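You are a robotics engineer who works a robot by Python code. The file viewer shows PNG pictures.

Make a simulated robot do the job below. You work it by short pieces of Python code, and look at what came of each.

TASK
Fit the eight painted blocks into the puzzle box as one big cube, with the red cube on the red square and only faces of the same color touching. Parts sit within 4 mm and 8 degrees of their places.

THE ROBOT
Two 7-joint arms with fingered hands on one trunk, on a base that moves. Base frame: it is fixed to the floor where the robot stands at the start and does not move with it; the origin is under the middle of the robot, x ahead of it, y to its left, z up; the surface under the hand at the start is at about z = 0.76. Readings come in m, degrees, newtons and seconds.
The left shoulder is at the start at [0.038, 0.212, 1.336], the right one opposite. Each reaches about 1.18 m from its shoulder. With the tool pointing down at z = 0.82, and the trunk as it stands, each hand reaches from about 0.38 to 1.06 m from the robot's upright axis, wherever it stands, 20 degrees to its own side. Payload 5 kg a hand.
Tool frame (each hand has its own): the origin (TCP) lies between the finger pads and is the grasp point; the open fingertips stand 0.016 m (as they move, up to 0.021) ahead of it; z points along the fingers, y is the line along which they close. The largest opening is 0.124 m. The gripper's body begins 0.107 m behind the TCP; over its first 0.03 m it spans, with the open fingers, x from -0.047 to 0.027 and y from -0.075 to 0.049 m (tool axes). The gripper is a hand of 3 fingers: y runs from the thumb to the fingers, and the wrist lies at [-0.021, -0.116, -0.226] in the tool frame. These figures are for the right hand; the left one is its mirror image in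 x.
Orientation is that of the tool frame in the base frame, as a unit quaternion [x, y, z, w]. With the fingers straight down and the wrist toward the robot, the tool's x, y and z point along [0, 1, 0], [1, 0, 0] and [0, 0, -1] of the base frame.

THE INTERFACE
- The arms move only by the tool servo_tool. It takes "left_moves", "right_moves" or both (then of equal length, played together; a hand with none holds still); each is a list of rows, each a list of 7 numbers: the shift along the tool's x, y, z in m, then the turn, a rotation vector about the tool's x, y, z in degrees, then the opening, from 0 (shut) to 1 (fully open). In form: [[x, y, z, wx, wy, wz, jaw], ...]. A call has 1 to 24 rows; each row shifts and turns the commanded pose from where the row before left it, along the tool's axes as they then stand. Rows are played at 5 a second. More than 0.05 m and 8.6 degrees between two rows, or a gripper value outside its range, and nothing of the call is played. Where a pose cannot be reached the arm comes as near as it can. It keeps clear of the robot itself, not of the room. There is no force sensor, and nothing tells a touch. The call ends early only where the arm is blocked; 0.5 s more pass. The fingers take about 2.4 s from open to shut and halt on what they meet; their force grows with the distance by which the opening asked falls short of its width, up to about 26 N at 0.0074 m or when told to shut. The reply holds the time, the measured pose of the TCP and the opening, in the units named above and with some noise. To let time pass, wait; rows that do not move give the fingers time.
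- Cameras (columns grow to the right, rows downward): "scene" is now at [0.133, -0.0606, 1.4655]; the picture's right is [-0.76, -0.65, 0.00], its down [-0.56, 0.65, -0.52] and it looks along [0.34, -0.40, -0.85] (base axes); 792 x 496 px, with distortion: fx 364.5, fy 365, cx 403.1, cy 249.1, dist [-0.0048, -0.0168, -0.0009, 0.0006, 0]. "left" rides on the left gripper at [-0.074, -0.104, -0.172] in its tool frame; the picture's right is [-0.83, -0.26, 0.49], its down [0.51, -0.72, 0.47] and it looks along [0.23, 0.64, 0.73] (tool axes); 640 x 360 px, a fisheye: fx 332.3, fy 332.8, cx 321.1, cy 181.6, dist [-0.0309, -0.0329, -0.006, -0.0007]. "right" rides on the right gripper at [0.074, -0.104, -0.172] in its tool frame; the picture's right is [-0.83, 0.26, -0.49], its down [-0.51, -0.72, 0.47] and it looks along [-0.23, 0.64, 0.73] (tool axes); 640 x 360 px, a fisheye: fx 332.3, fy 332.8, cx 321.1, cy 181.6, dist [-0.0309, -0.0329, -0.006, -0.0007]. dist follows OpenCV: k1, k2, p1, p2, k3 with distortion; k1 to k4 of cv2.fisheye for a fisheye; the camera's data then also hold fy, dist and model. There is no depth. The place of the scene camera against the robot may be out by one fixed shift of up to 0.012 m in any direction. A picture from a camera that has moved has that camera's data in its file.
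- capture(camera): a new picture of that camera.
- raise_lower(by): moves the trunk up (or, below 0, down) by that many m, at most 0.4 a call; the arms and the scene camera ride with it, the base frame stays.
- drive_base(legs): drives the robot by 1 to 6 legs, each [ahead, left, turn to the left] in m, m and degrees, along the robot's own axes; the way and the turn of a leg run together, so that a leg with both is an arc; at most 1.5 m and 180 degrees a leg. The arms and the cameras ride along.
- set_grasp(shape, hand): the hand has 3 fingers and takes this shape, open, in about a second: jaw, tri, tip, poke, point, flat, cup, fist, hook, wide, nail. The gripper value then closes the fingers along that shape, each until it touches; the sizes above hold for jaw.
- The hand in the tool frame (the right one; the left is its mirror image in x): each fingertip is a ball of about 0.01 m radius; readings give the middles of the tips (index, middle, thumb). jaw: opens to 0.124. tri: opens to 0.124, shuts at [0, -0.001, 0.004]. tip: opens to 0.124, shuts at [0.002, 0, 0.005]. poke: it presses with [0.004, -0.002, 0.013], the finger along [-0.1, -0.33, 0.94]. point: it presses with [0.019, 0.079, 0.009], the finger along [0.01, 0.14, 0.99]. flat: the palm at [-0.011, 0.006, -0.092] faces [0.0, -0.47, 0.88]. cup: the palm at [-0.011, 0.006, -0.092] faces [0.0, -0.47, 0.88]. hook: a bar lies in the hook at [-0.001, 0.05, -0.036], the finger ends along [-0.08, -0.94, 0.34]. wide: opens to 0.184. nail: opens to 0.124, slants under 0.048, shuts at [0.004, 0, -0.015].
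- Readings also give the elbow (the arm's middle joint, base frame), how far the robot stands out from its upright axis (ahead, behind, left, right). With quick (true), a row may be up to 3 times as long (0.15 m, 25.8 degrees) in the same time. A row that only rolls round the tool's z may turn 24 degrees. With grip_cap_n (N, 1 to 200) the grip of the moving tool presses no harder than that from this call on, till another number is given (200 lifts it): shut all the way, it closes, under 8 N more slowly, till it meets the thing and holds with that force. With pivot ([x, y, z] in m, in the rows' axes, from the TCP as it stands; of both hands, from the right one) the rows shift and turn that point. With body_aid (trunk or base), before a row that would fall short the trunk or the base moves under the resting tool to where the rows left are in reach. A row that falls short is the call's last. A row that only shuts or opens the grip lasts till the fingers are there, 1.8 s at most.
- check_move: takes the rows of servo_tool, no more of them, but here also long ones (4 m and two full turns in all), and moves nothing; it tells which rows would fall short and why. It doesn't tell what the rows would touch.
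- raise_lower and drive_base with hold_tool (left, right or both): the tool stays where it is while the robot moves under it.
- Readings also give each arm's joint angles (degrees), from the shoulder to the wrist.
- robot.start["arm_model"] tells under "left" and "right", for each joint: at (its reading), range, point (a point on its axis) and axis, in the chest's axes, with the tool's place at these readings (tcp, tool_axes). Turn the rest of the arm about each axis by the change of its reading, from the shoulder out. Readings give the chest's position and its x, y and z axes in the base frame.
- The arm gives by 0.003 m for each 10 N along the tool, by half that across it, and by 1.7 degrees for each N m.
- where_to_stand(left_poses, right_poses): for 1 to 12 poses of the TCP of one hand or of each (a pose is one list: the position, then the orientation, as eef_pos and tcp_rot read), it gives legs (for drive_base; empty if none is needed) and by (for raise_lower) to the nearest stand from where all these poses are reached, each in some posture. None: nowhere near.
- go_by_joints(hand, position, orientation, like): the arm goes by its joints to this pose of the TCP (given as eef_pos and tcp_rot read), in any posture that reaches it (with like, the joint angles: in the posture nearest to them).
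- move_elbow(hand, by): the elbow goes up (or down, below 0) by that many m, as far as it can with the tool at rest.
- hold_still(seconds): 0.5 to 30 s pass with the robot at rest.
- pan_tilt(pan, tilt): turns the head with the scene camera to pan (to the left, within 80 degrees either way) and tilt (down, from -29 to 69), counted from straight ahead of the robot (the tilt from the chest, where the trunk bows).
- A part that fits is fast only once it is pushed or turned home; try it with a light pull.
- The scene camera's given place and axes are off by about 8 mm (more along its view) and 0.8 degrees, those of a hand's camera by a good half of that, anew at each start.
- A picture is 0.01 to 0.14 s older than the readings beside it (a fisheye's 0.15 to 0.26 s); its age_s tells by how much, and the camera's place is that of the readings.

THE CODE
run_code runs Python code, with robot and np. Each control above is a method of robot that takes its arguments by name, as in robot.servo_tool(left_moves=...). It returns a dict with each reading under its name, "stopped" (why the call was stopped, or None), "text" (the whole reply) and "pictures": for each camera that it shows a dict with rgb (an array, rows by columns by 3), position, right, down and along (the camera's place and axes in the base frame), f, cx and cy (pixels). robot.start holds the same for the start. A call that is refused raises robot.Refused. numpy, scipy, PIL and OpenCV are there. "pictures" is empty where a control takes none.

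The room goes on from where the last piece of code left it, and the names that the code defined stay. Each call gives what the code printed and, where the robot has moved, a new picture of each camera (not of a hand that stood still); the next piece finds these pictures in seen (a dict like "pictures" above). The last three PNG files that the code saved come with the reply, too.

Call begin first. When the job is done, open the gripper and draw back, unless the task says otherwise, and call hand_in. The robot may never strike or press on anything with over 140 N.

Request:
begin()

```text
The code runs in /workdir/runs/start0.
clock: 0.0
left_eef_pos: [0.4177, -0.0059, 0.9736]
left_tcp_rot: [0.706, 0.708, 0.0, -0.001]
left_width: 0.1236
left_shape: jaw
left_fingertips: [[-0.009, 0.0714, 0.0034], [0.0155, 0.0718, 0.0047], [-0.0003, -0.0726, 0.0022]]
left_joint angles: [19.2, 2.2, -38.3, 143.8, -20.6, -113.6, 25.5]
left_elbow: [0.0893, 0.2084, 0.8605]
right_eef_pos: [0.4779, -0.5019, 1.0976]
right_tcp_rot: [0.708, 0.706, 0.0, 0.001]
right_width: 0.1239
right_shape: jaw
right_fingertips: [[0.0091, 0.0714, 0.0034], [-0.0158, 0.0723, 0.0051], [0.0004, -0.072, 0.0015]]
right_joint angles: [-10.0, 62.8, 41.2, 130.7, 64.6, -80.0, 20.9]
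right_elbow: [-0.0231, -0.6459, 1.1477]
trunk travel left (down, up): [-0.52, 0.043]
robot x, y, heading: [-0.0004, -0.0017, -0.2]
stands out: [0.573, 0.26, 0.3, 0.737]
chest position: [0.0196, 0.0005, 1.3416]
chest axes: [[0.9604, 0.0, -0.2786], [0.0, 1.0, 0.0], [0.2786, 0.0, 0.9604]]
head pan, tilt: [-49.4, 58.7]
at 0 s; pictures: scene, right, left
```

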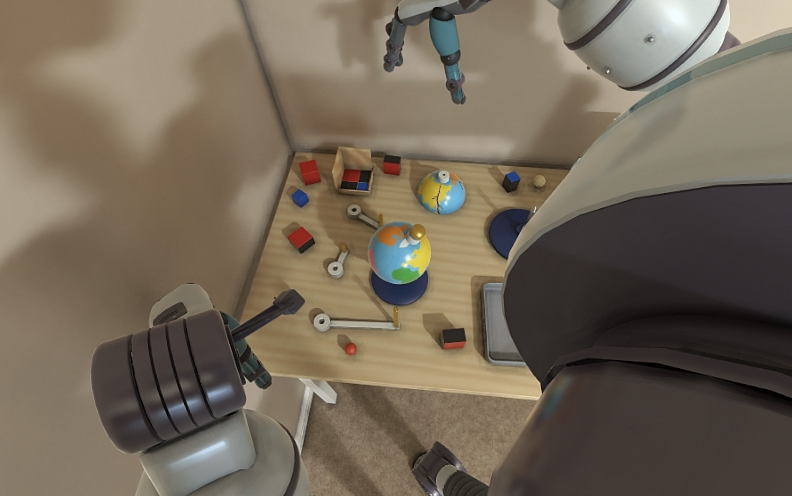

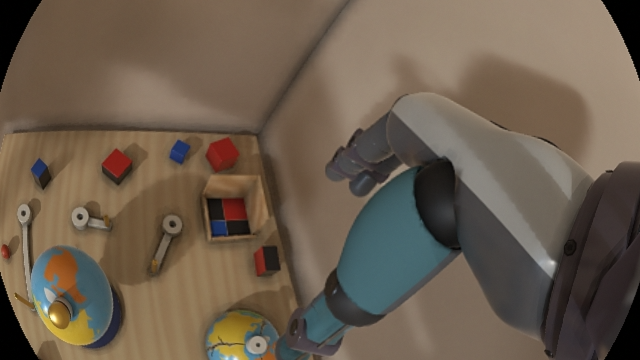

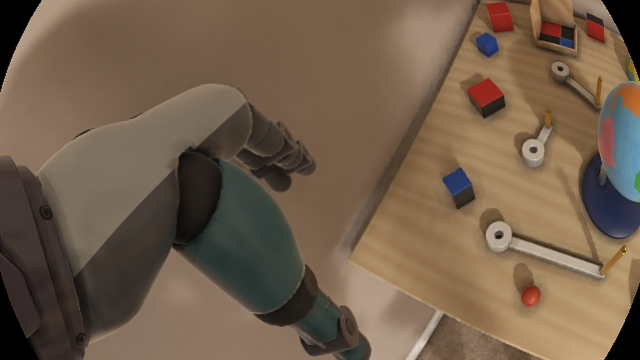

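```python
import cv2, json
from PIL import Image
S=robot.start
for k,v in S.items():
    if k not in('pictures','text'): print(k, v)
for c,p in S['pictures'].items():
    print(c,{k:(v if k!='rgb' else v.shape) for k,v in p.items()})
def save(img,name,sc=2,box=None):
    if box is not None:
        x0,y0,x1,y1=box; img=img[y0:y1,x0:x1]
    Image.fromarray(img).resize((int(img.shape[1]*sc),int(img.shape[0]*sc)),Image.BICUBIC).save(name)
save(S['pictures']['scene']['rgb'],'a.png',4,(230,130,580,410))
save(S['pictures']['right']['rgb'],'b.png',4,(0,110,330,360))
save(S['pictures']['left']['rgb'],'c.png',4,(340,0,640,330))
```

```text
stopped None
clock 0.0
left_eef_pos [0.4177, -0.0059, 0.9736]
left_tcp_rot [0.706, 0.708, 0.0, -0.001]
left_width 0.1236
left_shape jaw
left_fingertips [[-0.009, 0.0714, 0.0034], [0.0155, 0.0718, 0.0047], [-0.0003, -0.0726, 0.0022]]
left_joint angles [19.2, 2.2, -38.3, 143.8, -20.6, -113.6, 25.5]
left_elbow [0.0893, 0.2084, 0.8605]
right_eef_pos [0.4779, -0.5019, 1.0976]
right_tcp_rot [0.708, 0.706, 0.0, 0.001]
right_width 0.1239
right_shape jaw
right_fingertips [[0.0091, 0.0714, 0.0034], [-0.0158, 0.0723, 0.0051], [0.0004, -0.072, 0.0015]]
right_joint angles [-10.0, 62.8, 41.2, 130.7, 64.6, -80.0, 20.9]
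right_elbow [-0.0231, -0.6459, 1.1477]
trunk travel left (down, up) [-0.52, 0.043]
robot x, y, heading [-0.0004, -0.0017, -0.2]
stands out [0.573, 0.26, 0.3, 0.737]
chest position [0.0196, 0.0005, 1.3416]
chest axes [[0.9604, 0.0, -0.2786], [0.0, 1.0, 0.0], [0.2786, 0.0, 0.9604]]
head pan, tilt [-49.4, 58.7]
arm_model {'left': {'at': [19.21, 2.16, -38.27, 143.81, -20.58, -113.61, 25.54], 'range': [[-66.0, 170.0], [-23.0, 147.0], [-147.0, 147.0], [2.0, 144.0], [-164.0, 164.0], [-115.0, 115.0], [-172.0, 172.0]], 'point': [[0.02, 0.1279, 0.0], [0.02, 0.2117, 0.0], [0.0672, 0.2171, -0.1354], [0.2042, 0.2075, -0.443], [0.2579, 0.1345, -0.3288], [0.311, 0.0156, -0.0582], [0.355, 0.0157, -0.0912]], 'axis': [[0.0, -1.0, 0.0], [0.9443, 0.0, 0.329], [-0.3288, -0.0377, 0.9436], [-0.5751, -0.7845, -0.2318], [-0.1769, 0.3959, -0.9011], [-0.2577, -0.9022, -0.3458], [-0.7995, -0.0019, 0.6006]], 'slides': [False, False, False, False, False, False, False], 'tcp': [0.4847, -0.0053, -0.2428], 'tool_axes': [[-0.0014, 1.0, 0.0012], [0.9608, 0.001, 0.2771], [0.2771, 0.0015, -0.9608]]}, 'right': {'at': [-10.01, 62.76, 41.24, 130.69, 64.64, -79.98, 20.87], 'range': [[-66.0, 170.0], [-23.0, 147.0], [-147.0, 147.0], [2.0, 144.0], [-164.0, 164.0], [-115.0, 115.0], [-172.0, 172.0]], 'point': [[0.02, -0.128, 0.0], [0.02, -0.2117, 0.0], [0.0086, -0.3393, -0.0647], [0.0122, -0.6479, -0.1996], [0.1273, -0.6296, -0.1121], [0.3347, -0.5242, 0.0778], [0.3787, -0.5243, 0.0449]], 'axis': [[0.0, -1.0, 0.0], [-0.9848, 0.0, 0.1738], [-0.0796, -0.8891, -0.4508], [-0.5329, -0.3442, 0.773], [0.6907, 0.3508, 0.6324], [0.2135, -0.9344, 0.2853], [0.8005, -0.0001, -0.5993]], 'slides': [False, False, False, False, False, False, False], 'tcp': [0.5088, -0.5029, -0.1065], 'tool_axes': [[0.0, 1.0, -0.0001], [0.9604, 0.0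, 0.2787], [0.2787, -0.0001, -0.9604]]}}
scene {'position': array([ 0.133 , -0.0606,  1.4655]), 'right': array([-0.7593, -0.6507,  0.    ]), 'down': array([-0.5557,  0.6485, -0.5202]), 'along': array([ 0.3385, -0.395 , -0.854 ]), 'f': 364.5, 'cx': 403.1, 'cy': 249.1, 'fy': 365.0, 'dist': array([-0.0048, -0.0168, -0.0009,  0.0006,  0.    ]), 'model': 'radial', 'age_s': 0.016, 'rgb': (496, 792, 3)}
right {'position': array([ 0.3746, -0.4288,  1.2695]), 'right': array([ 0.2616, -0.8298,  0.493 ]), 'down': array([-0.7221, -0.5072, -0.4705]), 'along': array([ 0.6404, -0.233 , -0.7319]), 'f': 332.3, 'cx': 321.1, 'cy': 181.6, 'fy': 332.8, 'dist': array([-0.0309, -0.0329, -0.006 , -0.0007]), 'model': 'fisheye', 'age_s': 0.181, 'rgb': (360, 640, 3)}
left {'position': array([ 0.3117, -0.0794,  1.1465]), 'right': array([-0.2611, -0.8299, -0.4931]), 'down': array([-0.7235,  0.5064, -0.4692]), 'along': array([ 0.6389,  0.2342, -0.7327]), 'f': 332.3, 'cx': 321.1, 'cy': 181.6, 'fy': 332.8, 'dist': array([-0.0309, -0.0329, -0.006 , -0.0007]), 'model': 'fisheye', 'age_s': 0.25, 'rgb': (360, 640, 3)}
at 0 s; pictures: a.png, b.png, c.png
```

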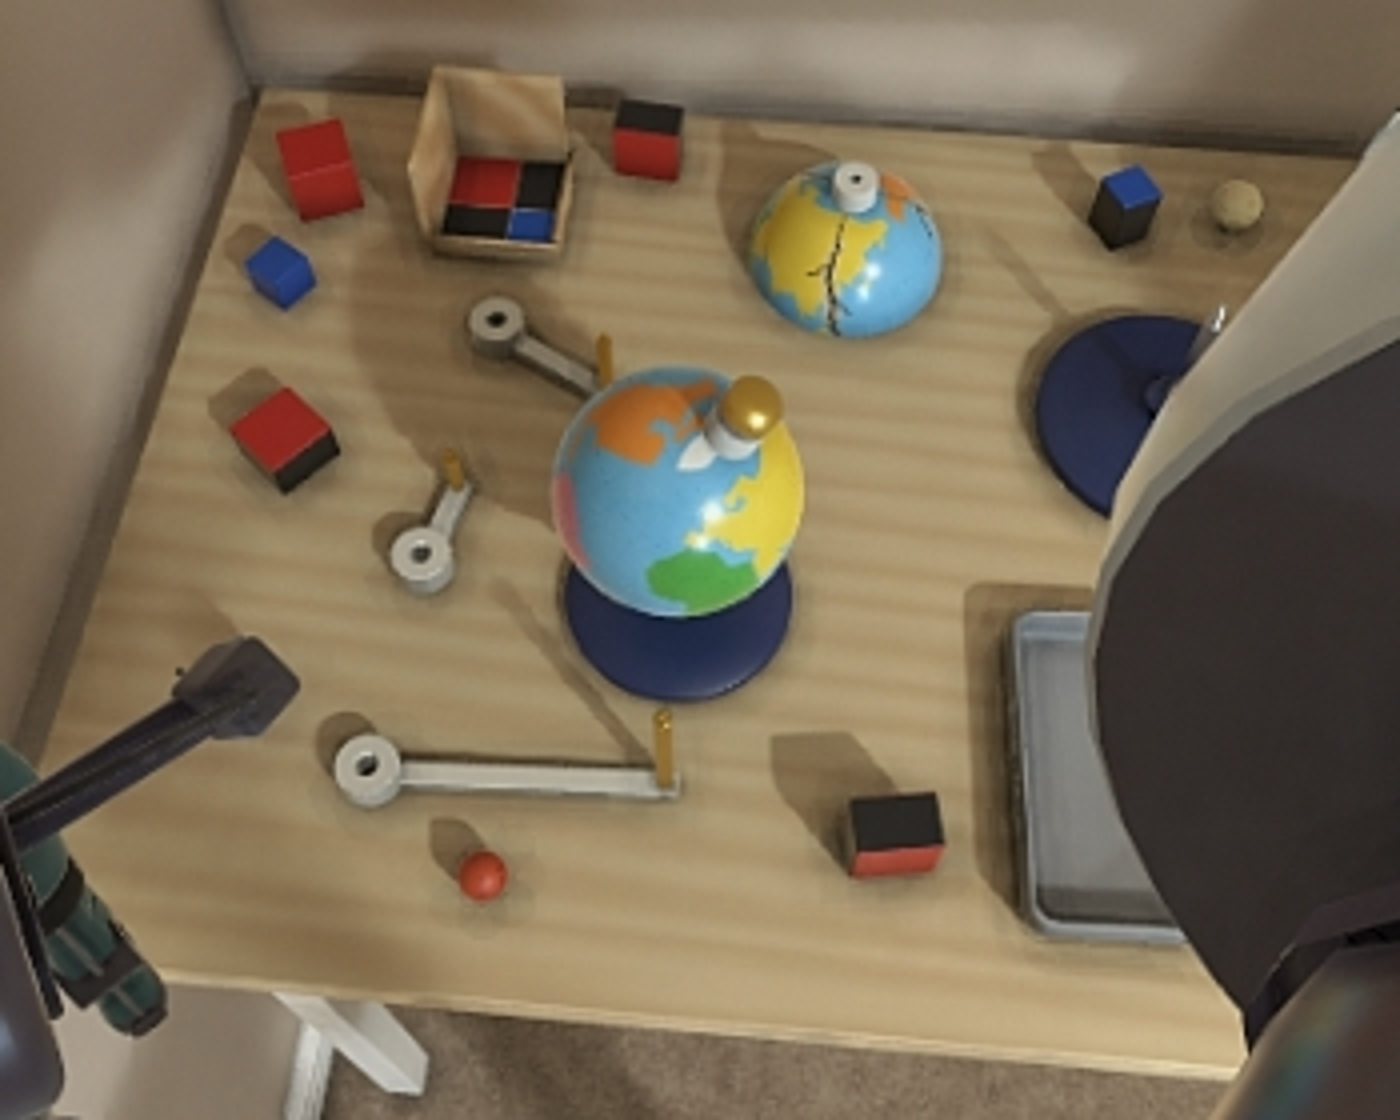

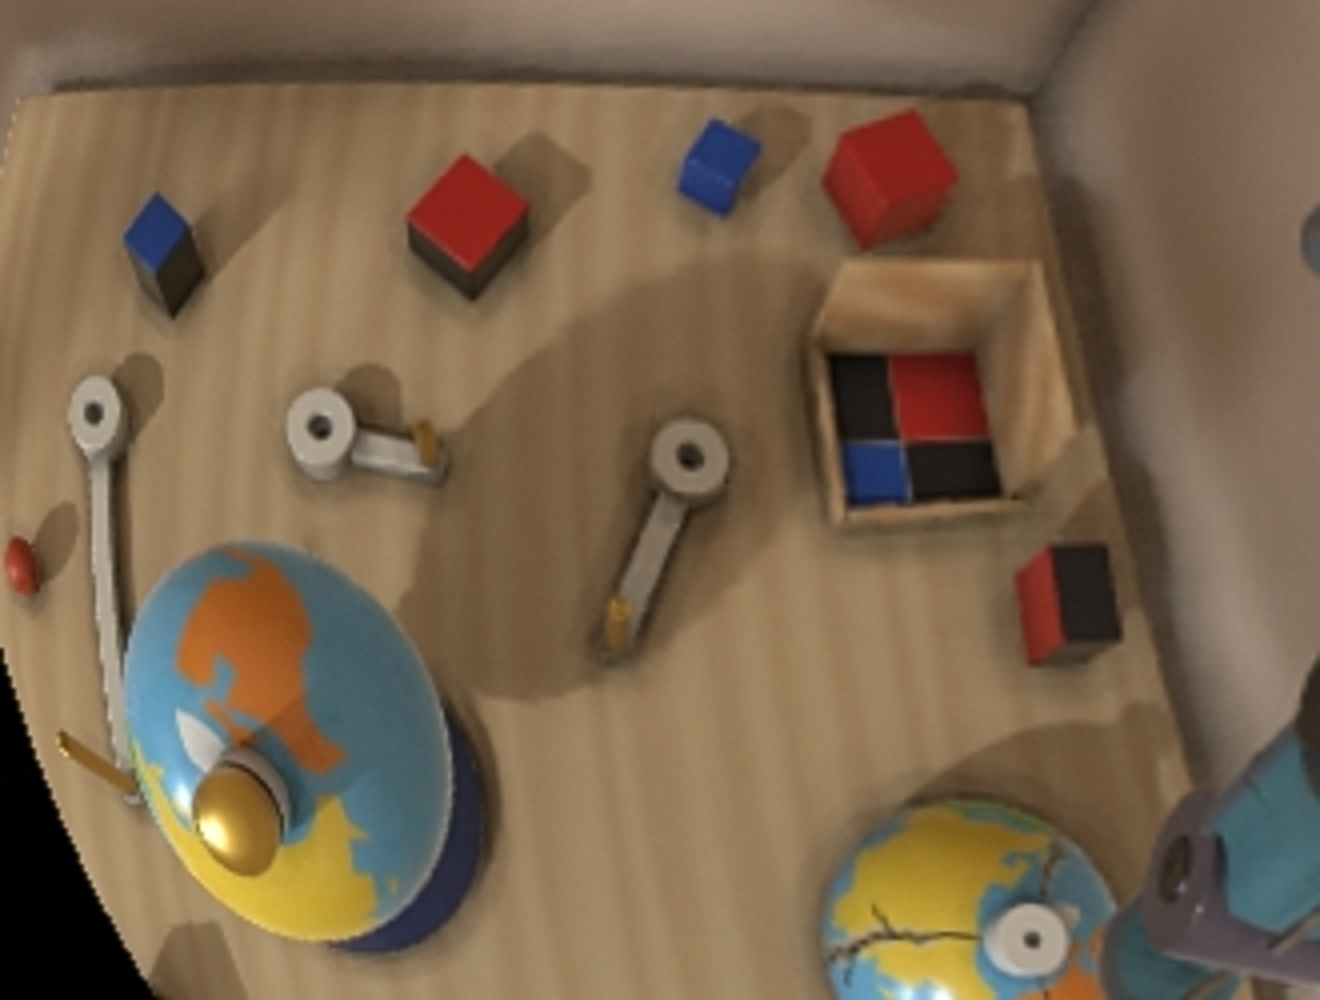

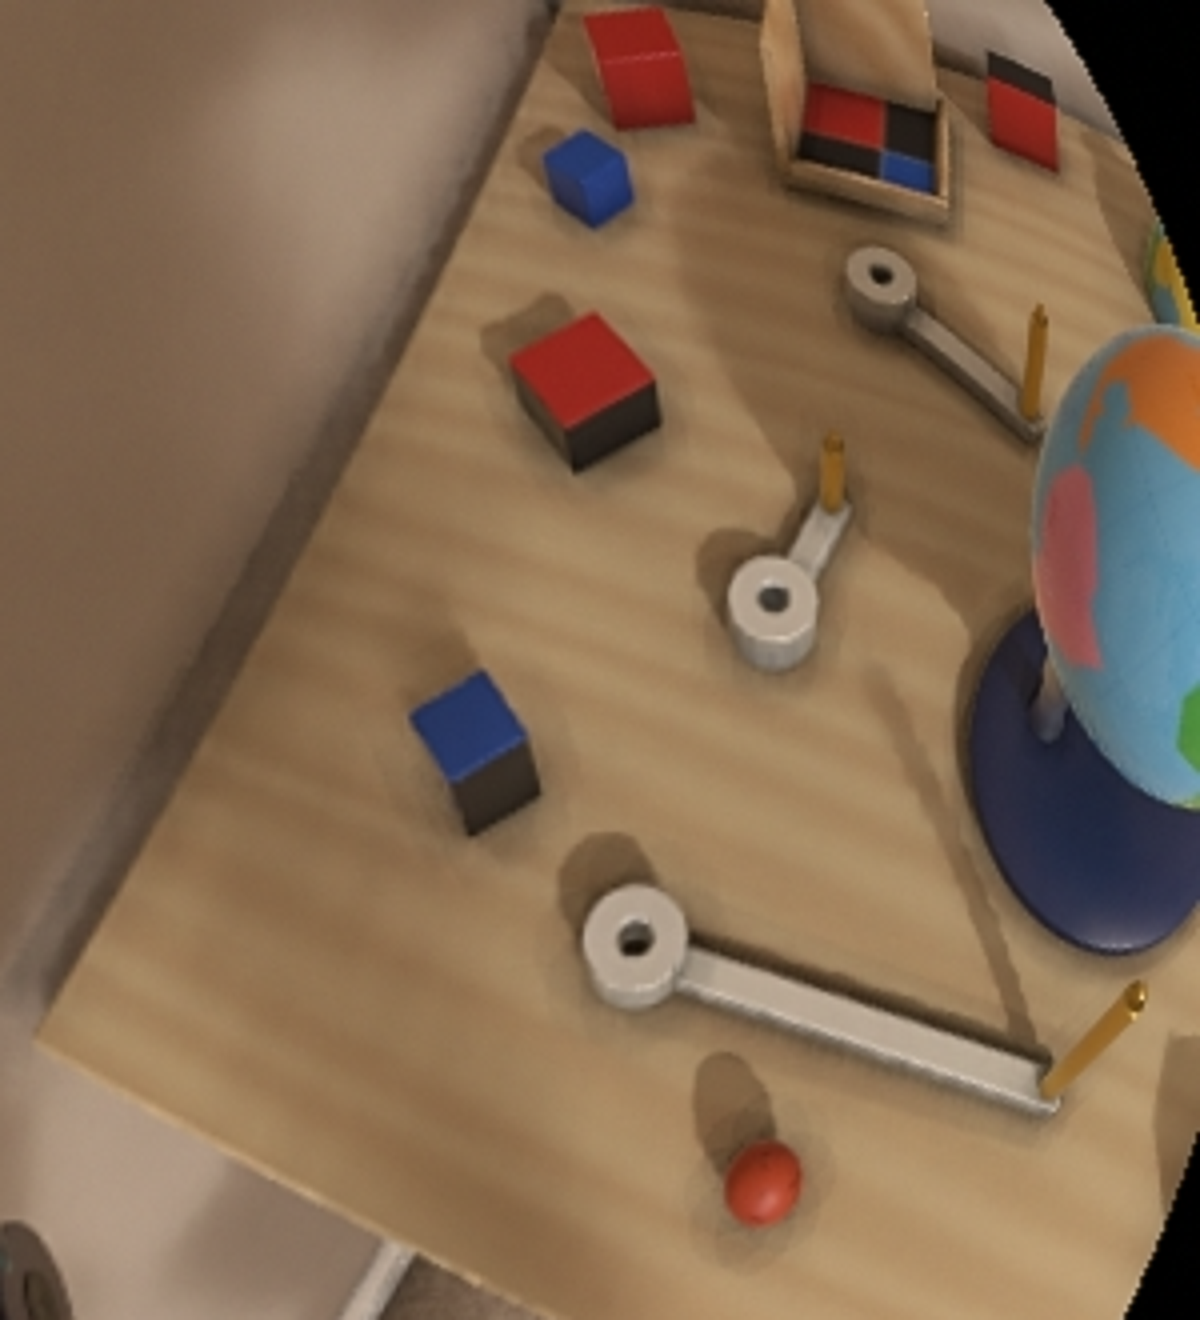

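```python
import time
from scipy.spatial.transform import Rotation as Rot
np.set_printoptions(precision=4,suppress=True,linewidth=150)
def Kmat(p): return np.array([[p['f'],0,p['cx']],[0,p.get('fy',p['f']),p['cy']],[0,0,1.]])
def Rcam(p): return np.array([p['right'],p['down'],p['along']],float).T
def rays(p,uv):
    uv=np.array(uv,float).reshape(-1,1,2)
    if p['model']=='fisheye':
        x=(uv[:,0,0]-p['cx'])/p['f']; y=(uv[:,0,1]-p['cy'])/p['fy']
        td=np.hypot(x,y); th=td.copy(); k=p['dist']
        for i in range(20):
            f=th*(1+k[0]*th**2+k[1]*th**4+k[2]*th**6+k[3]*th**8)-td
            df=1+3*k[0]*th**2+5*k[1]*th**4+7*k[2]*th**6+9*k[3]*th**8
            th=th-f/df
        s=np.sin(th)/np.maximum(td,1e-9)
        d=np.stack([x*s,y*s,np.cos(th)],1)
    else:
        n=cv2.undistortPoints(uv,Kmat(p),np.array(p['dist'],float)).reshape(-1,2)
        d=np.c_[n,np.ones(len(n))]; d/=np.linalg.norm(d,axis=1)[:,None]
    return d@Rcam(p).T
def proj(p,X):
    X=np.array(X,float).reshape(-1,3)
    c=(X-p['position'])@Rcam(p)
    if p['model']=='fisheye':
        r=np.hypot(c[:,0],c[:,1]); th=np.arctan2(r,c[:,2]); k=p['dist']
        td=th*(1+k[0]*th**2+k[1]*th**4+k[2]*th**6+k[3]*th**8)
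        s=td/np.maximum(r,1e-12)
        return np.c_[p['cx']+p['f']*c[:,0]*s,p['cy']+p['fy']*c[:,1]*s]
    else:
        k1,k2,p1,p2,k3=p['dist']
        x=c[:,0]/c[:,2];y=c[:,1]/c[:,2];r2=x*x+y*y
        g=1+k1*r2+k2*r2**2+k3*r2**3
        xd=x*g+2*p1*x*y+p2*(r2+2*x*x); yd=y*g+p1*(r2+2*y*y)+2*p2*x*y
        return np.c_[p['cx']+p['f']*xd,p['cy']+p['fy']*yd]
def onz(p,uv,z):
    d=rays(p,uv); t=(z-p['position'][2])/d[:,2]
    return p['position']+d*t[:,None]
def tri(obs):
    A=np.zeros((3,3));b=np.zeros(3)
    for p,uv in obs:
        d=rays(p,uv)[0];M=np.eye(3)-np.outer(d,d);A+=M;b+=M@p['position']
    X=np.linalg.solve(A,b)
    return X,[np.round(proj(p,X)[0]-np.array(uv),1) for p,uv in obs]
P0=S['pictures']; sc,ri,le=P0['scene'],P0['right'],P0['left']
A=lambda x,y:(230+x/4-.375,130+y/4-.375)
B=lambda x,y:(0+x/4-.375,110+y/4-.375)
C=lambda x,y:(340+x/4-.375,0+y/4-.375)
for n,o in dict(
 boxcross=[(sc,A(513,208)),(ri,B(903,442)),(le,C(882,150))],
 redcube=[(sc,A(313,146)),(ri,B(890,160)),(le,C(632,33))],
 flat=[(sc,A(282,430)),(ri,B(467,212)),(le,C(585,367))],
 blue1=[(ri,B(158,234)),(le,C(469,726))],
 hub=[(sc,A(420,553)),(ri,B(320,428)),(le,C(773,598))],
 ball=[(sc,A(483,875)),(ri,B(20,565)),(le,C(763,1183))],
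 knob=[(sc,A(750,407)),(ri,B(237,818))],
 corner=[(sc,A(260,90)),(ri,B(1028,100))],
 corner2=[(ri,B(20,98)),(le,C(36,1042))],
 ).items(): print(n,*tri(o))
for n,uv in dict(edge1=A(170,972),edge2=A(1240,1075),back=A(1350,152),rb2=A(897,850),rb1=A(648,160),bb=A(1122,225),hemi=A(845,265),base2=A(1160,410),tray=A(1030,930),globe=A(678,610)).items(): print(n,onz(sc,uv,0.76))
```

```text
boxcross [ 0.6285 -0.4541  0.7719] [array([-2.6, -0.2]), array([ 0.7, -0.2]), array([3.2, 1.6])]
redcube [ 0.7266 -0.3872  0.8097] [array([-2.2,  0.8]), array([ 0.9, -2.3]), array([4.5, 1.2])]
flat [ 0.6017 -0.2451  0.7877] [array([-3. , -0.4]), array([-0. ,  0.1]), array([4.1, 1.4])]
blue1 [ 0.5064 -0.1279  0.7924] [array([ 0.2, -1.1]), array([1.2, 1.1])]
hub [ 0.4916 -0.2438  0.7761] [array([-2.8,  0.1]), array([0.4, 0.4]), array([3.6, 1.1])]
ball [ 0.343  -0.1415  0.7743] [array([-3.3,  0.8]), array([0.3, 1.7]), array([ 3.3, -0.6])]
knob [ 0.3466 -0.3395  0.9496] [array([-2.8, -0.6]), array([0.6, 4.9])]
corner [ 0.8304 -0.4257  0.7666] [array([-0.3, -0.4]), array([-0.3,  0.5])]
corner2 [0.5104 0.0494 0.7452] [array([ 0.1, -0.5]), array([0.6, 0.6])]
edge1 [[ 0.4229 -0.0195  0.76  ]]
edge2 [[ 0.0174 -0.3072  0.76  ]]
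back [[ 0.2483 -0.857   0.76  ]]
rb2 [[ 0.198  -0.2896  0.76  ]]
rb1 [[ 0.5934 -0.5517  0.76  ]]
bb [[ 0.3286 -0.7055  0.76  ]]
hemi [[ 0.442  -0.5655  0.76  ]]
base2 [[ 0.2363 -0.5989  0.76  ]]
tray [[ 0.1267 -0.2996  0.76  ]]
globe [[ 0.3651 -0.3184  0.76  ]]
at 0 s; pictures: none, as the robot has not moved
```

```python
def show(r):
    for k,v in r.items():
        if k not in('pictures','text'): print(' ',k,v)
LOOK={}
for i,(pa,ti) in enumerate([(-80,45),(-50,30),(20,35)]):
    r=robot.pan_tilt(pan=pa,tilt=ti)
    if i==0: show(r); print(r['pictures'].keys())
    r=robot.capture(camera='scene'); LOOK[i]=r['pictures']['scene']
    save(LOOK[i]['rgb'],f'l{i}.png',1.5)
r=robot.pan_tilt(pan=-45,tilt=50)
```

```text
stopped None
  clock 1.4
  left_eef_pos [0.4177, -0.0059, 0.9736]
  left_tcp_rot [0.706, 0.708, 0.0, -0.001]
  left_width 0.1236
  left_shape jaw
  left_fingertips [[-0.009, 0.0714, 0.0034], [0.0155, 0.0718, 0.0047], [-0.0003, -0.0726, 0.0022]]
  left_joint angles [19.2, 2.2, -38.3, 143.8, -20.6, -113.6, 25.5]
  left_elbow [0.0893, 0.2084, 0.8605]
  right_eef_pos [0.4779, -0.5019, 1.0976]
  right_tcp_rot [0.708, 0.706, 0.0, 0.001]
  right_width 0.1238
  right_shape jaw
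  right_fingertips [[0.0091, 0.0714, 0.0034], [-0.0158, 0.0723, 0.0051], [0.0004, -0.072, 0.0015]]
  right_joint angles [-10.0, 62.8, 41.2, 130.7, 64.6, -80.0, 20.9]
  right_elbow [-0.0231, -0.6459, 1.1477]
  trunk travel left (down, up) [-0.52, 0.043]
  robot x, y, heading [-0.0004, -0.0017, -0.2]
  stands out [0.573, 0.26, 0.3, 0.737]
  chest position [0.0196, 0.0005, 1.3416]
  chest axes [[0.9604, 0.0, -0.2786], [0.0, 1.0, 0.0], [0.2786, 0.0, 0.9604]]
  head pan, tilt [-80.0, 44.9]
dict_keys([])
at 6 s; pictures: scene, l0.png, l1.png, l2.png
```

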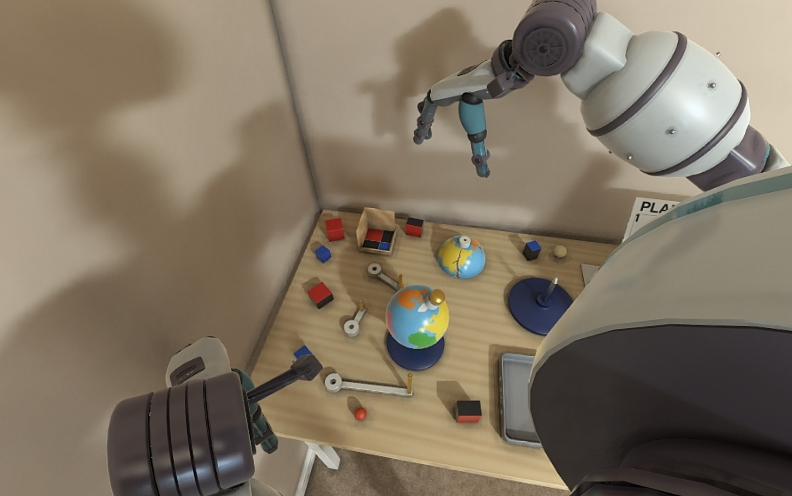

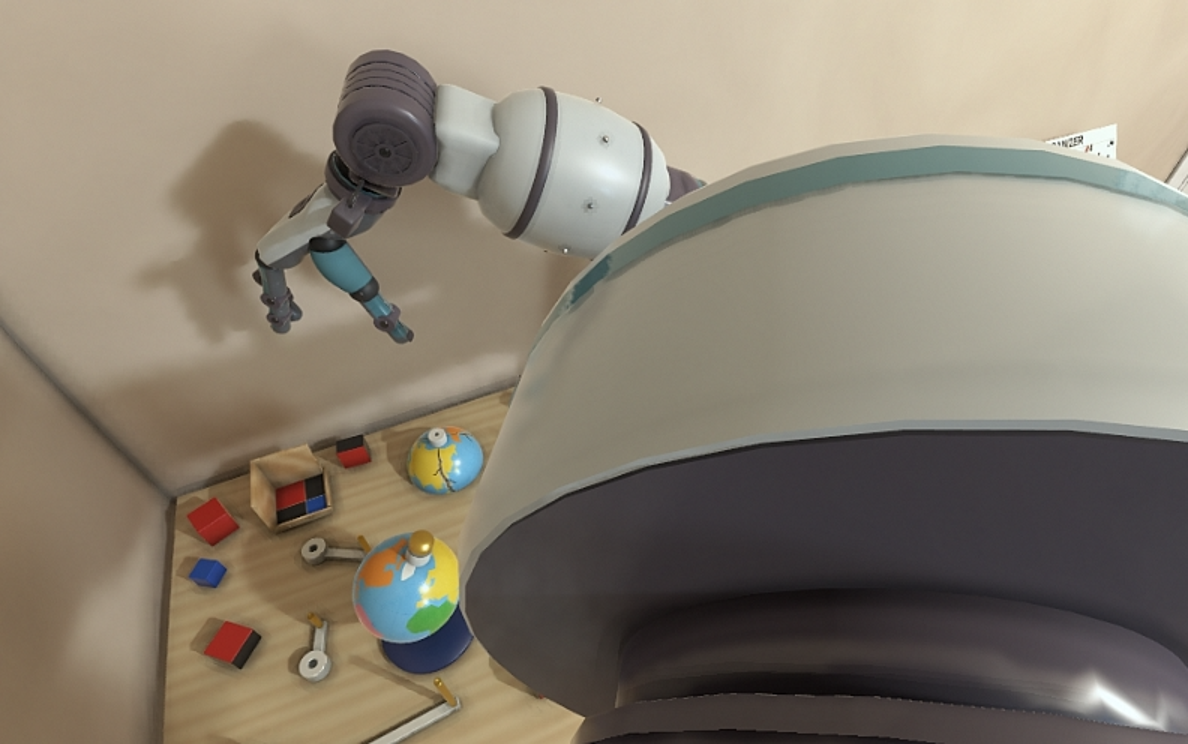

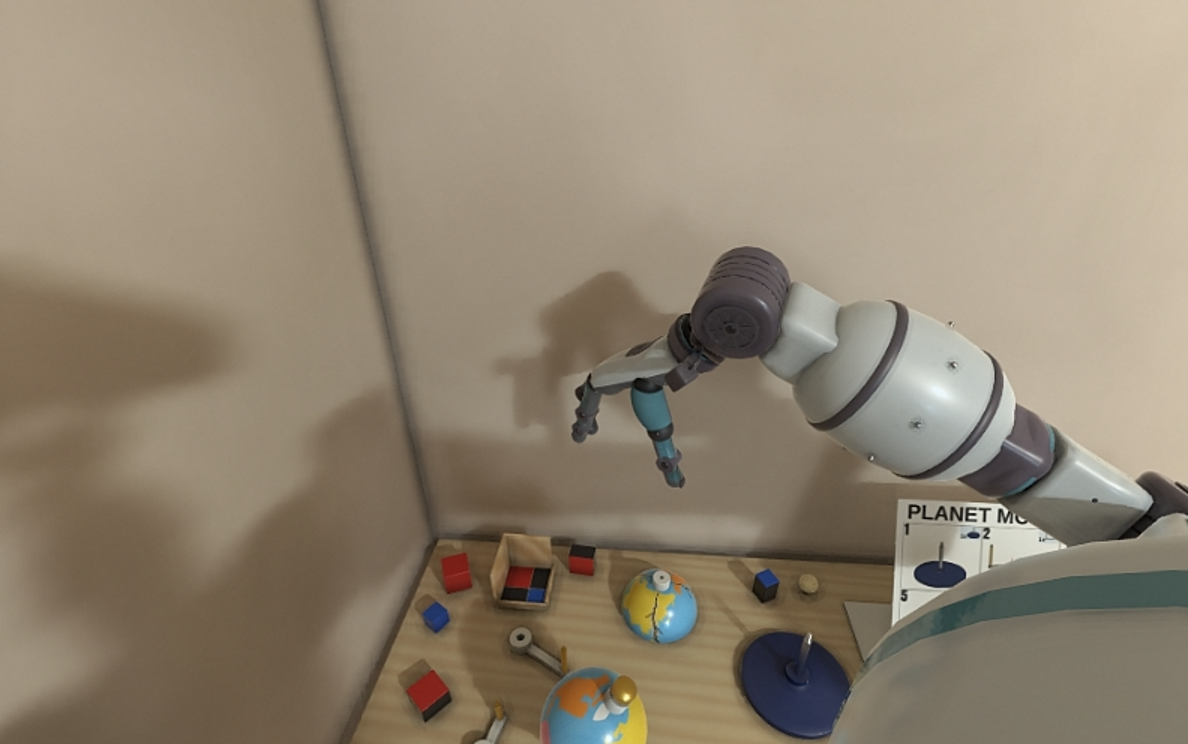

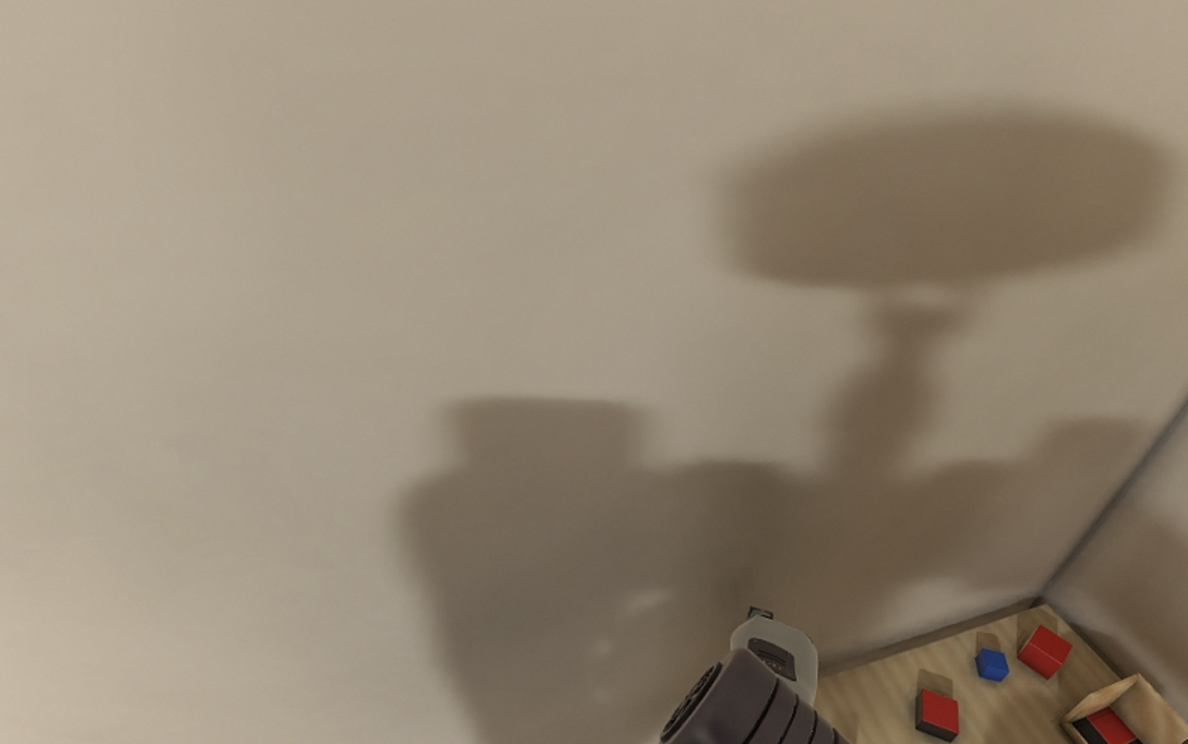

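```python
ST={'r':r}
def upd(r):
    ST['r']=r; return r
def pose(h,r=None):
    r=r or ST['r']
    return np.array(r[h+'_eef_pos'],float),Rot.from_quat(r[h+'_tcp_rot']).as_matrix()
def rz(d): return Rot.from_euler('z',d,degrees=True).as_matrix()
R0=np.array([[0,1,0],[1,0,0],[0,0,-1.]]).T
def Rdown(yaw,pitch=0,roll=0):
    # yaw: direction of tool y (thumb->fingers) ; pitch about tool x ; roll about tool y
    return rz(yaw)@R0@Rot.from_euler('x',pitch,degrees=True).as_matrix()@Rot.from_euler('y',roll,degrees=True).as_matrix()
def mkrows(p0,R0_,p1,R1,j0,j1,step=0.03,ang=6):
    rv=Rot.from_matrix(R0_.T@R1).as_rotvec(degrees=True)
    n=int(max(1,np.ceil(np.linalg.norm(p1-p0)/step),np.ceil(np.linalg.norm(rv)/ang)))
    rows=[];Rc=R0_.copy();dR=Rot.from_rotvec(rv/n,degrees=True).as_matrix()
    for i in range(n):
        d=Rc.T@((p1-p0)/n)
        rows.append([*map(float,d),*map(float,rv/n),float(j0+(j1-j0)*(i+1)/n)])
        Rc=Rc@dR
    return rows
AM=S['arm_model']
def chest(r=None):
    r=r or ST['r']
    return np.array(r['chest position']),np.array(r['chest axes']).T
def fk(h,q,ch=None):
    m=AM[h];cp,cR=ch or chest()
    R=cR.copy();t=cp.copy();pts=[];axs=[]
    for i in range(7):
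        pt=np.array(m['point'][i]);ax=np.array(m['axis'][i]);ax=ax/np.linalg.norm(ax)
        pts.append(R@pt+t);axs.append(R@ax)
        Ri=Rot.from_rotvec(ax*np.radians(q[i]-m['at'][i])).as_matrix()
        t=t+R@(pt-Ri@pt);R=R@Ri
    return R@np.array(m['tcp'])+t,R@np.array(m['tool_axes']).T,np.array(pts),np.array(axs)
for h in('left','right'):
    p,R,pts,axs=fk(h,ST['r'][h+'_joint angles']);print(p,pose(h)[0]);print(pts)
p0,R0c=pose('right')
rows=mkrows(p0,R0c,np.array([0.25,-0.55,1.15]),Rdown(-70),1,1,0.045,8)
c=robot.check_move(right_moves=rows); print(c['text'])
```

```text
[ 0.4174 -0.0047  0.9731] [ 0.4177 -0.0059  0.9736]
[[0.0388 0.1284 1.336 ]
 [0.0388 0.2122 1.336 ]
 [0.0464 0.2177 1.1928]
 [0.0922 0.2083 0.8592]
 [0.1756 0.1352 0.9539]
 [0.302  0.016  1.1988]
 [0.3351 0.0162 1.1549]]
[ 0.4786 -0.5024  1.0975] [ 0.4779 -0.5019  1.0976]
[[ 0.0388 -0.1275  1.336 ]
 [ 0.0388 -0.2112  1.336 ]
 [ 0.0099 -0.3388  1.2771]
 [-0.0241 -0.6475  1.1467]
 [ 0.1108 -0.6291  1.1987]
 [ 0.3629 -0.5234  1.3231]
 [ 0.3959 -0.5236  1.2792]]
right hand would fall short: row 5, 6, 7, 8, 9 (row 5: joint 4 at its end (1 is at the shoulder); short by 0.025 m and 7.0 degrees; the last pose is in reach with the trunk moved by -0.2 m; with body_aid the robot looks for a place from which the rows are in reach)
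right fingertips at the last pose, as now bent (base frame): [[0.283, -0.615, 1.146], [0.26, -0.625, 1.145], [0.225, -0.484, 1.148]]
at 6 s; pictures: scene
```

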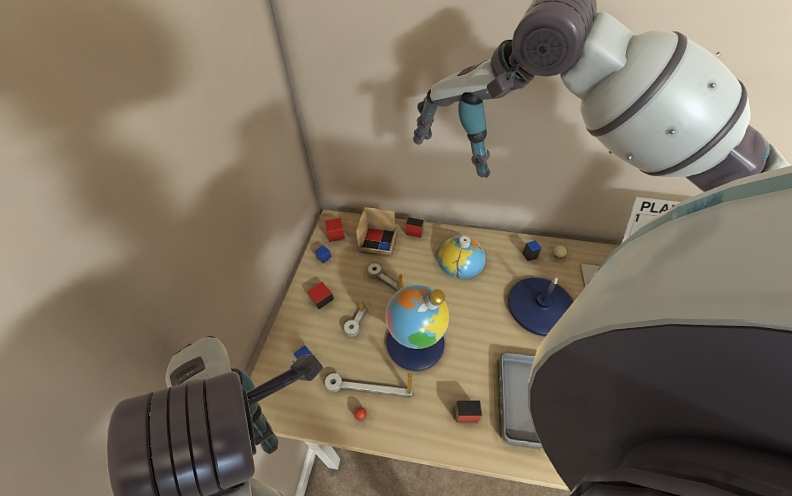

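```python
JAW={'left':1.0,'right':1.0}
def play(h,rows,**kw):
    for i in range(0,len(rows),24):
        r=upd(robot.servo_tool(**{h+'_moves':rows[i:i+24]},**kw))
        if r['stopped']: print('STOPPED',r['stopped']); break
    JAW[h]=rows[-1][6]
    return r
def goto(h,p1,R1=None,j=None,step=0.03,ang=6,check=True,verbose=True,**kw):
    p0,Rc=pose(h); p1=np.array(p1,float)
    if R1 is None: R1=Rc
    if j is None: j=JAW[h]
    rows=mkrows(p0,Rc,p1,R1,JAW[h],j,step,ang)
    if check:
        c=robot.check_move(**{h+'_moves':rows[:24]})
        if 'fall short' in c['text'].split('\n')[0] and 'no row' not in c['text'].split('\n')[0]:
            print('CHECK:',c['text']); raise RuntimeError('would fall short')
    r=play(h,rows,**kw)
    p,R=pose(h)
    if verbose: print(h,'at',p,'err mm',np.round((p-p1)*1e3,1),'deg',np.round(np.degrees(Rot.from_matrix(R1.T@R).magnitude()),2),'w',r[h+'_width'],'q',r[h+'_joint angles'])
    return r
SHOTS=[]
def shot(cam,wait=0.5):
    if wait: upd(robot.hold_still(seconds=wait))
    r=robot.capture(camera=cam); p=dict(r['pictures'][cam]); 
    if cam+'_eef_pos' in r: upd(r)
    p['cam']=cam
    if cam!='scene': p['tp'],p['tR']=pose(cam)
    p['r']={k:v for k,v in ST['r'].items() if k not in('pictures','text')}
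    SHOTS.append(p); p['id']=len(SHOTS)-1
    return p
p0,R0c=pose('right')
rows=mkrows(p0,R0c,np.array([0.40,-0.48,1.12]),Rdown(-75),1,1,0.045,8)
c=robot.check_move(right_moves=rows); print(c['text']); print(c.keys())
print(robot.capture(camera='right').keys())
```

```text
right hand would fall short: row 9 (row 9: joint 4 at its end (1 is at the shoulder); short by 0.006 m and 4.0 degrees; the last pose is in reach with the trunk moved by -0.15 m; with body_aid the robot looks for a place from which the rows are in reach)
right fingertips at the last pose, as now bent (base frame): [[0.427, -0.547, 1.116], [0.403, -0.555, 1.115], [0.381, -0.412, 1.118]]
dict_keys(['stopped', 'text', 'right hand would fall short', 'right fingertips at the last pose, as now bent (base frame)', 'pictures'])
dict_keys(['stopped', 'text', 'taken', 'pictures'])
at 6 s; pictures: scene
```

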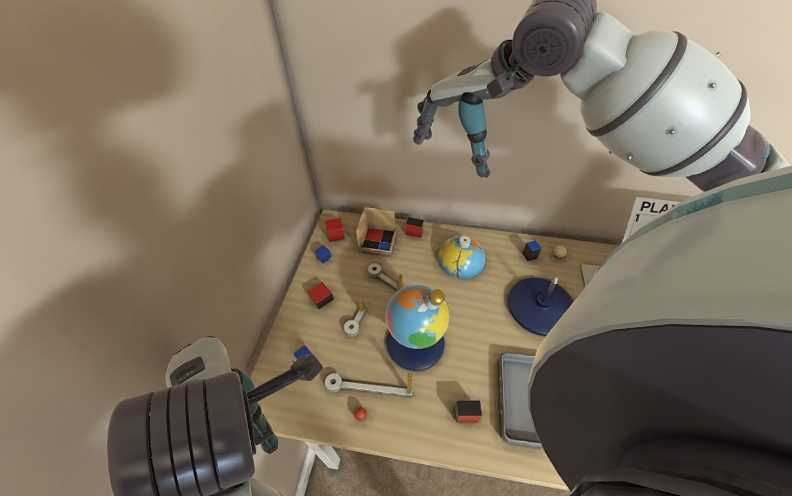

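```python
p0,R0c=pose('right')
rows=mkrows(p0,R0c,np.array([0.42,-0.54,1.10]),Rdown(-70),1,1,0.045,8)
c=robot.check_move(right_moves=rows); print(c['text']); print(c)
```

```text
every row is in reach
right fingertips at the last pose, as now bent (base frame): [[0.453, -0.605, 1.096], [0.43, -0.614, 1.095], [0.395, -0.474, 1.098]]
{'stopped': None, 'text': 'every row is in reach\nright fingertips at the last pose, as now bent (base frame): [[0.453, -0.605, 1.096], [0.43, -0.614, 1.095], [0.395, -0.474, 1.098]]', 'every row is in reach': '', 'right fingertips at the last pose, as now bent (base frame)': [[0.453, -0.605, 1.096], [0.43, -0.614, 1.095], [0.395, -0.474, 1.098]], 'pictures': {}}
at 6 s; pictures: scene
```

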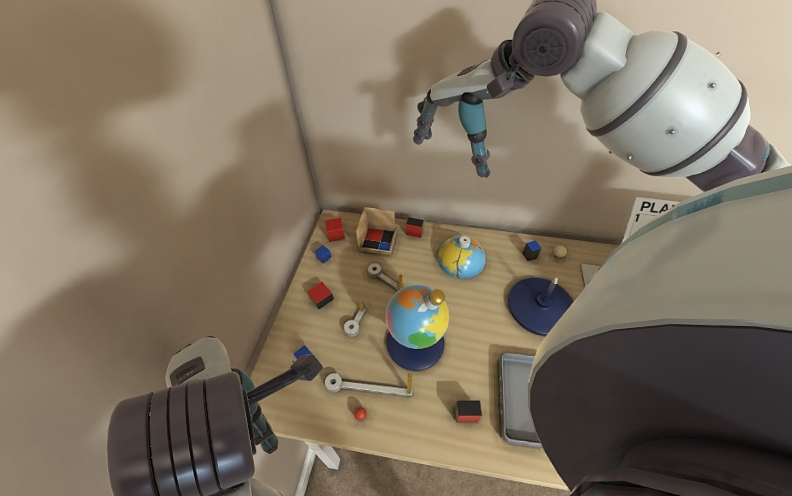

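```python
def goto(h,p1,R1=None,j=None,step=0.03,ang=6,check=True,verbose=True,**kw):
    p0,Rc=pose(h); p1=np.array(p1,float)
    if R1 is None: R1=Rc
    if j is None: j=JAW[h]
    rows=mkrows(p0,Rc,p1,R1,JAW[h],j,step,ang)
    if check:
        c=robot.check_move(**{h+'_moves':mkrows(p0,Rc,p1,R1,JAW[h],j,max(step,0.03),max(ang,6))[:24]})
        if 'every row is in reach' not in c['text']:
            print('CHECK:',c['text']); raise RuntimeError('would fall short')
    r=play(h,rows,**kw)
    p,R=pose(h)
    if verbose: print(h,'at',p,'err mm',np.round((p-p1)*1e3,1),'deg',np.round(np.degrees(Rot.from_matrix(R1.T@R).magnitude()),2),'w',r[h+'_width'],'q',r[h+'_joint angles'])
    return r
s=shot('right')
r=goto('right',[0.42,-0.54,1.10],Rdown(-70))
print(r['text'])
s=shot('right'); save(s['rgb'],'a.png',2.2)
print(s['tR'].T@(s['position']-s['tp']), s['tR'].T@Rcam(s))
```

```text
right at [ 0.4194 -0.5401  1.1003] err mm [-0.6 -0.1  0.3] deg 0.26 w 0.1238 q [-16.3, 73.4, 38.2, 138.4, 46.0, -111.7, 95.9]
clock: 9.6
left_eef_pos: [0.4178, -0.0059, 0.9735]
left_tcp_rot: [0.706, 0.708, 0.0, -0.001]
left_width: 0.1236
left_shape: jaw
left_fingertips: [[-0.009, 0.0714, 0.0034], [0.0155, 0.0718, 0.0047], [-0.0003, -0.0726, 0.0022]]
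left_joint angles: [18.9, 2.3, -38.2, 143.7, -20.5, -113.4, 25.7]
left_elbow: [0.0884, 0.2088, 0.8607]
right_eef_pos: [0.4194, -0.5401, 1.1003]
right_tcp_rot: [0.985, 0.174, -0.001, 0.002]
right_width: 0.1238
right_shape: jaw
right_fingertips: [[0.0091, 0.0714, 0.0034], [-0.0158, 0.0723, 0.0051], [0.0004, -0.072, 0.0015]]
right_joint angles: [-16.3, 73.4, 38.2, 138.4, 46.0, -111.7, 95.9]
right_elbow: [0.0016, -0.6781, 1.2255]
right joints allow a turn about the tool's z of: [20.0, -270.0]
trunk travel left (down, up): [-0.52, 0.043]
robot x, y, heading: [-0.0004, -0.0017, -0.2]
stands out: [0.512, 0.26, 0.301, 0.767]
chest position: [0.0181, -0.0005, 1.3429]
chest axes: [[0.9615, 0.0, -0.2749], [0.0, 1.0, 0.0], [0.2749, 0.0, 0.9615]]
head pan, tilt: [-44.9, 50.1]
[ 0.0745 -0.104  -0.1717] [[-0.8297 -0.5065 -0.2344]
 [ 0.2609 -0.7233  0.6394]
 [-0.4934  0.4694  0.7322]]
at 10 s; pictures: scene, right, a.png
```

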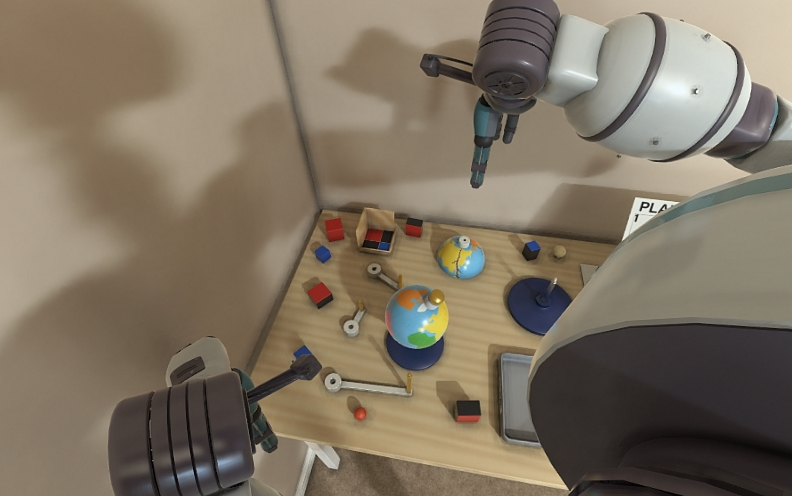

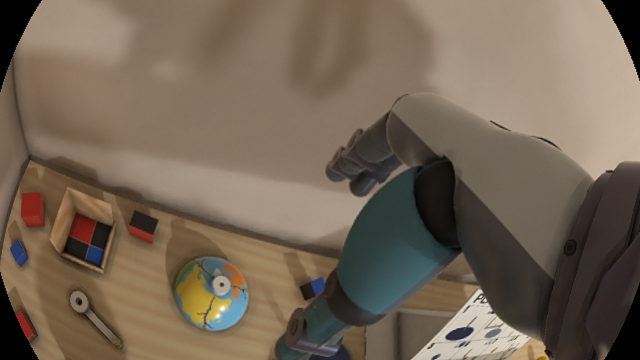

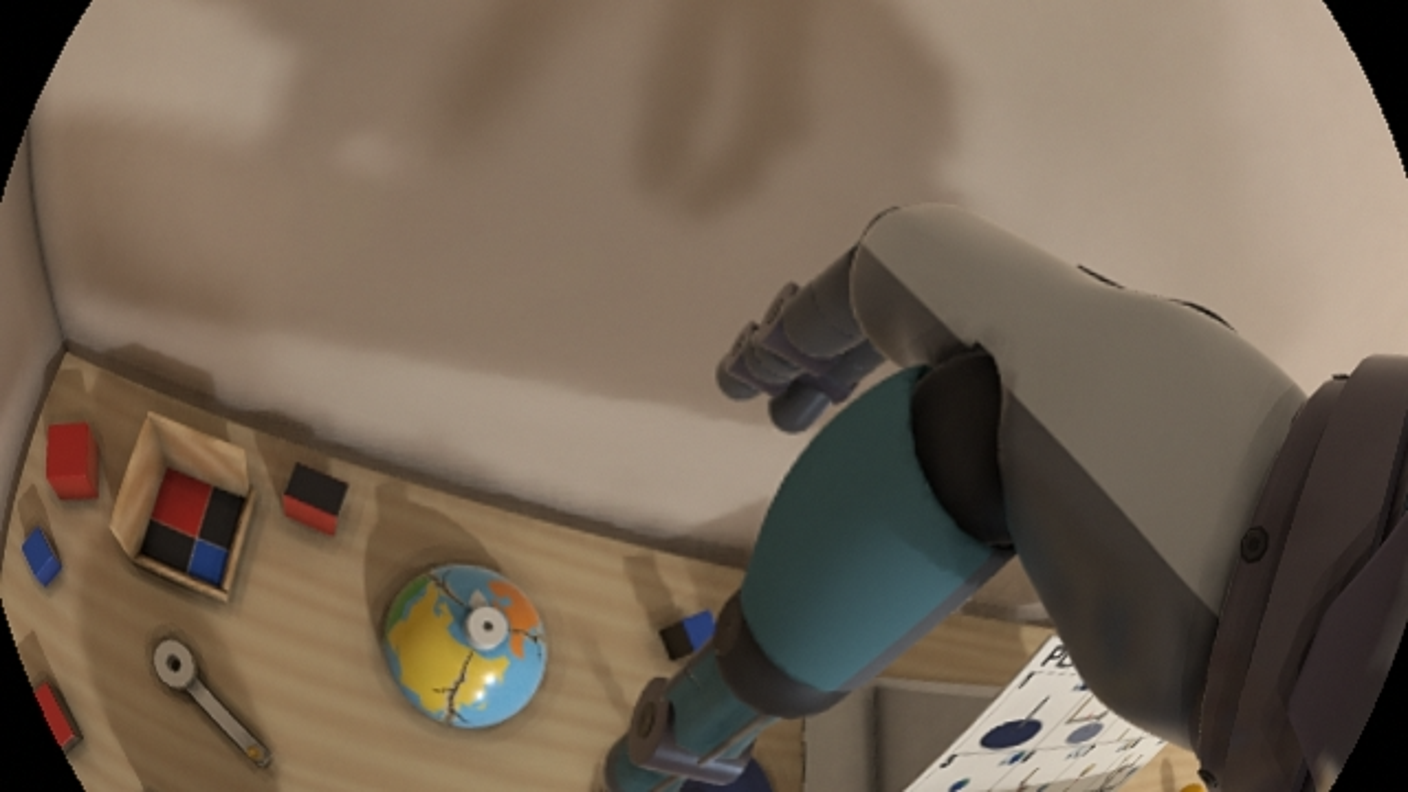

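```python
def ik(h,p,R,q0,ch=None,it=60,margin=3):
    q=np.array(q0,float);rg=np.array(AM[h]['range']);lo=rg[:,0]+margin;hi=rg[:,1]-margin
    for i in range(it):
        pp,RR,pts,axs=fk(h,q,ch)
        U,_,Vt=np.linalg.svd(RR);RR=U@Vt
        e=np.r_[p-pp,0.3*Rot.from_matrix(R@RR.T).as_rotvec()]
        if np.linalg.norm(e)<2e-4: break
        J=np.r_[np.cross(axs,pp-pts).T,0.3*axs.T]
        act=np.ones(7)
        for k in range(3):
            Ja=J*act
            dq=np.degrees(Ja.T@np.linalg.solve(Ja@Ja.T+1e-4*np.eye(6),e))
            bad=((q<=lo+1e-6)&(dq<0))|((q>=hi-1e-6)&(dq>0))
            if not bad.any(): break
            act[bad]=0
        m=np.abs(dq).max()
        if m>12: dq*=12/m
        q=np.clip(q+dq,lo,hi)
    return q,np.linalg.norm(e)
CAMT={'right':(np.array([0.0745,-0.104,-0.1717]),np.array([[-0.8297,-0.5065,-0.2344],[0.2609,-0.7233,0.6394],[-0.4934,0.4694,0.7322]]))}
Mx=np.diag([-1,1,1.])
CAMT['left']=(Mx@CAMT['right'][0],Mx@CAMT['right'][1]@Mx)
def vcam(h,p,R):
    c=dict(P0[h]);c['position']=p+R@CAMT[h][0];Rc=R@CAMT[h][1];c['right'],c['down'],c['along']=Rc.T;return c
q0=ST['r']['right_joint angles']
tg=np.array([[0.0,-0.6,0.76],[-0.2,-0.55,0.76],[-0.1,-0.9,0.76],[0.1,-0.45,0.76]])
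for pos in ([0.25,-0.62,1.12],[0.15,-0.68,1.12]):
  for yaw in(-70,-100,-130):
    for pit,rol in((0,0),(0,-25),(0,-45),(-25,-25),(25,-25)):
        R=Rdown(yaw,pit,rol);q,e=ik('right',np.array(pos),R,q0)
        if e<2e-3: print(pos,yaw,pit,rol,np.round(q),'elbow',np.round(fk('right',q)[2][3],2),'wrist',np.round(fk('right',q)[2][5],2),np.round(proj(vcam('right',np.array(pos),R),tg)).tolist())
```

```text
at 10 s; pictures: none, as the robot has not moved
```

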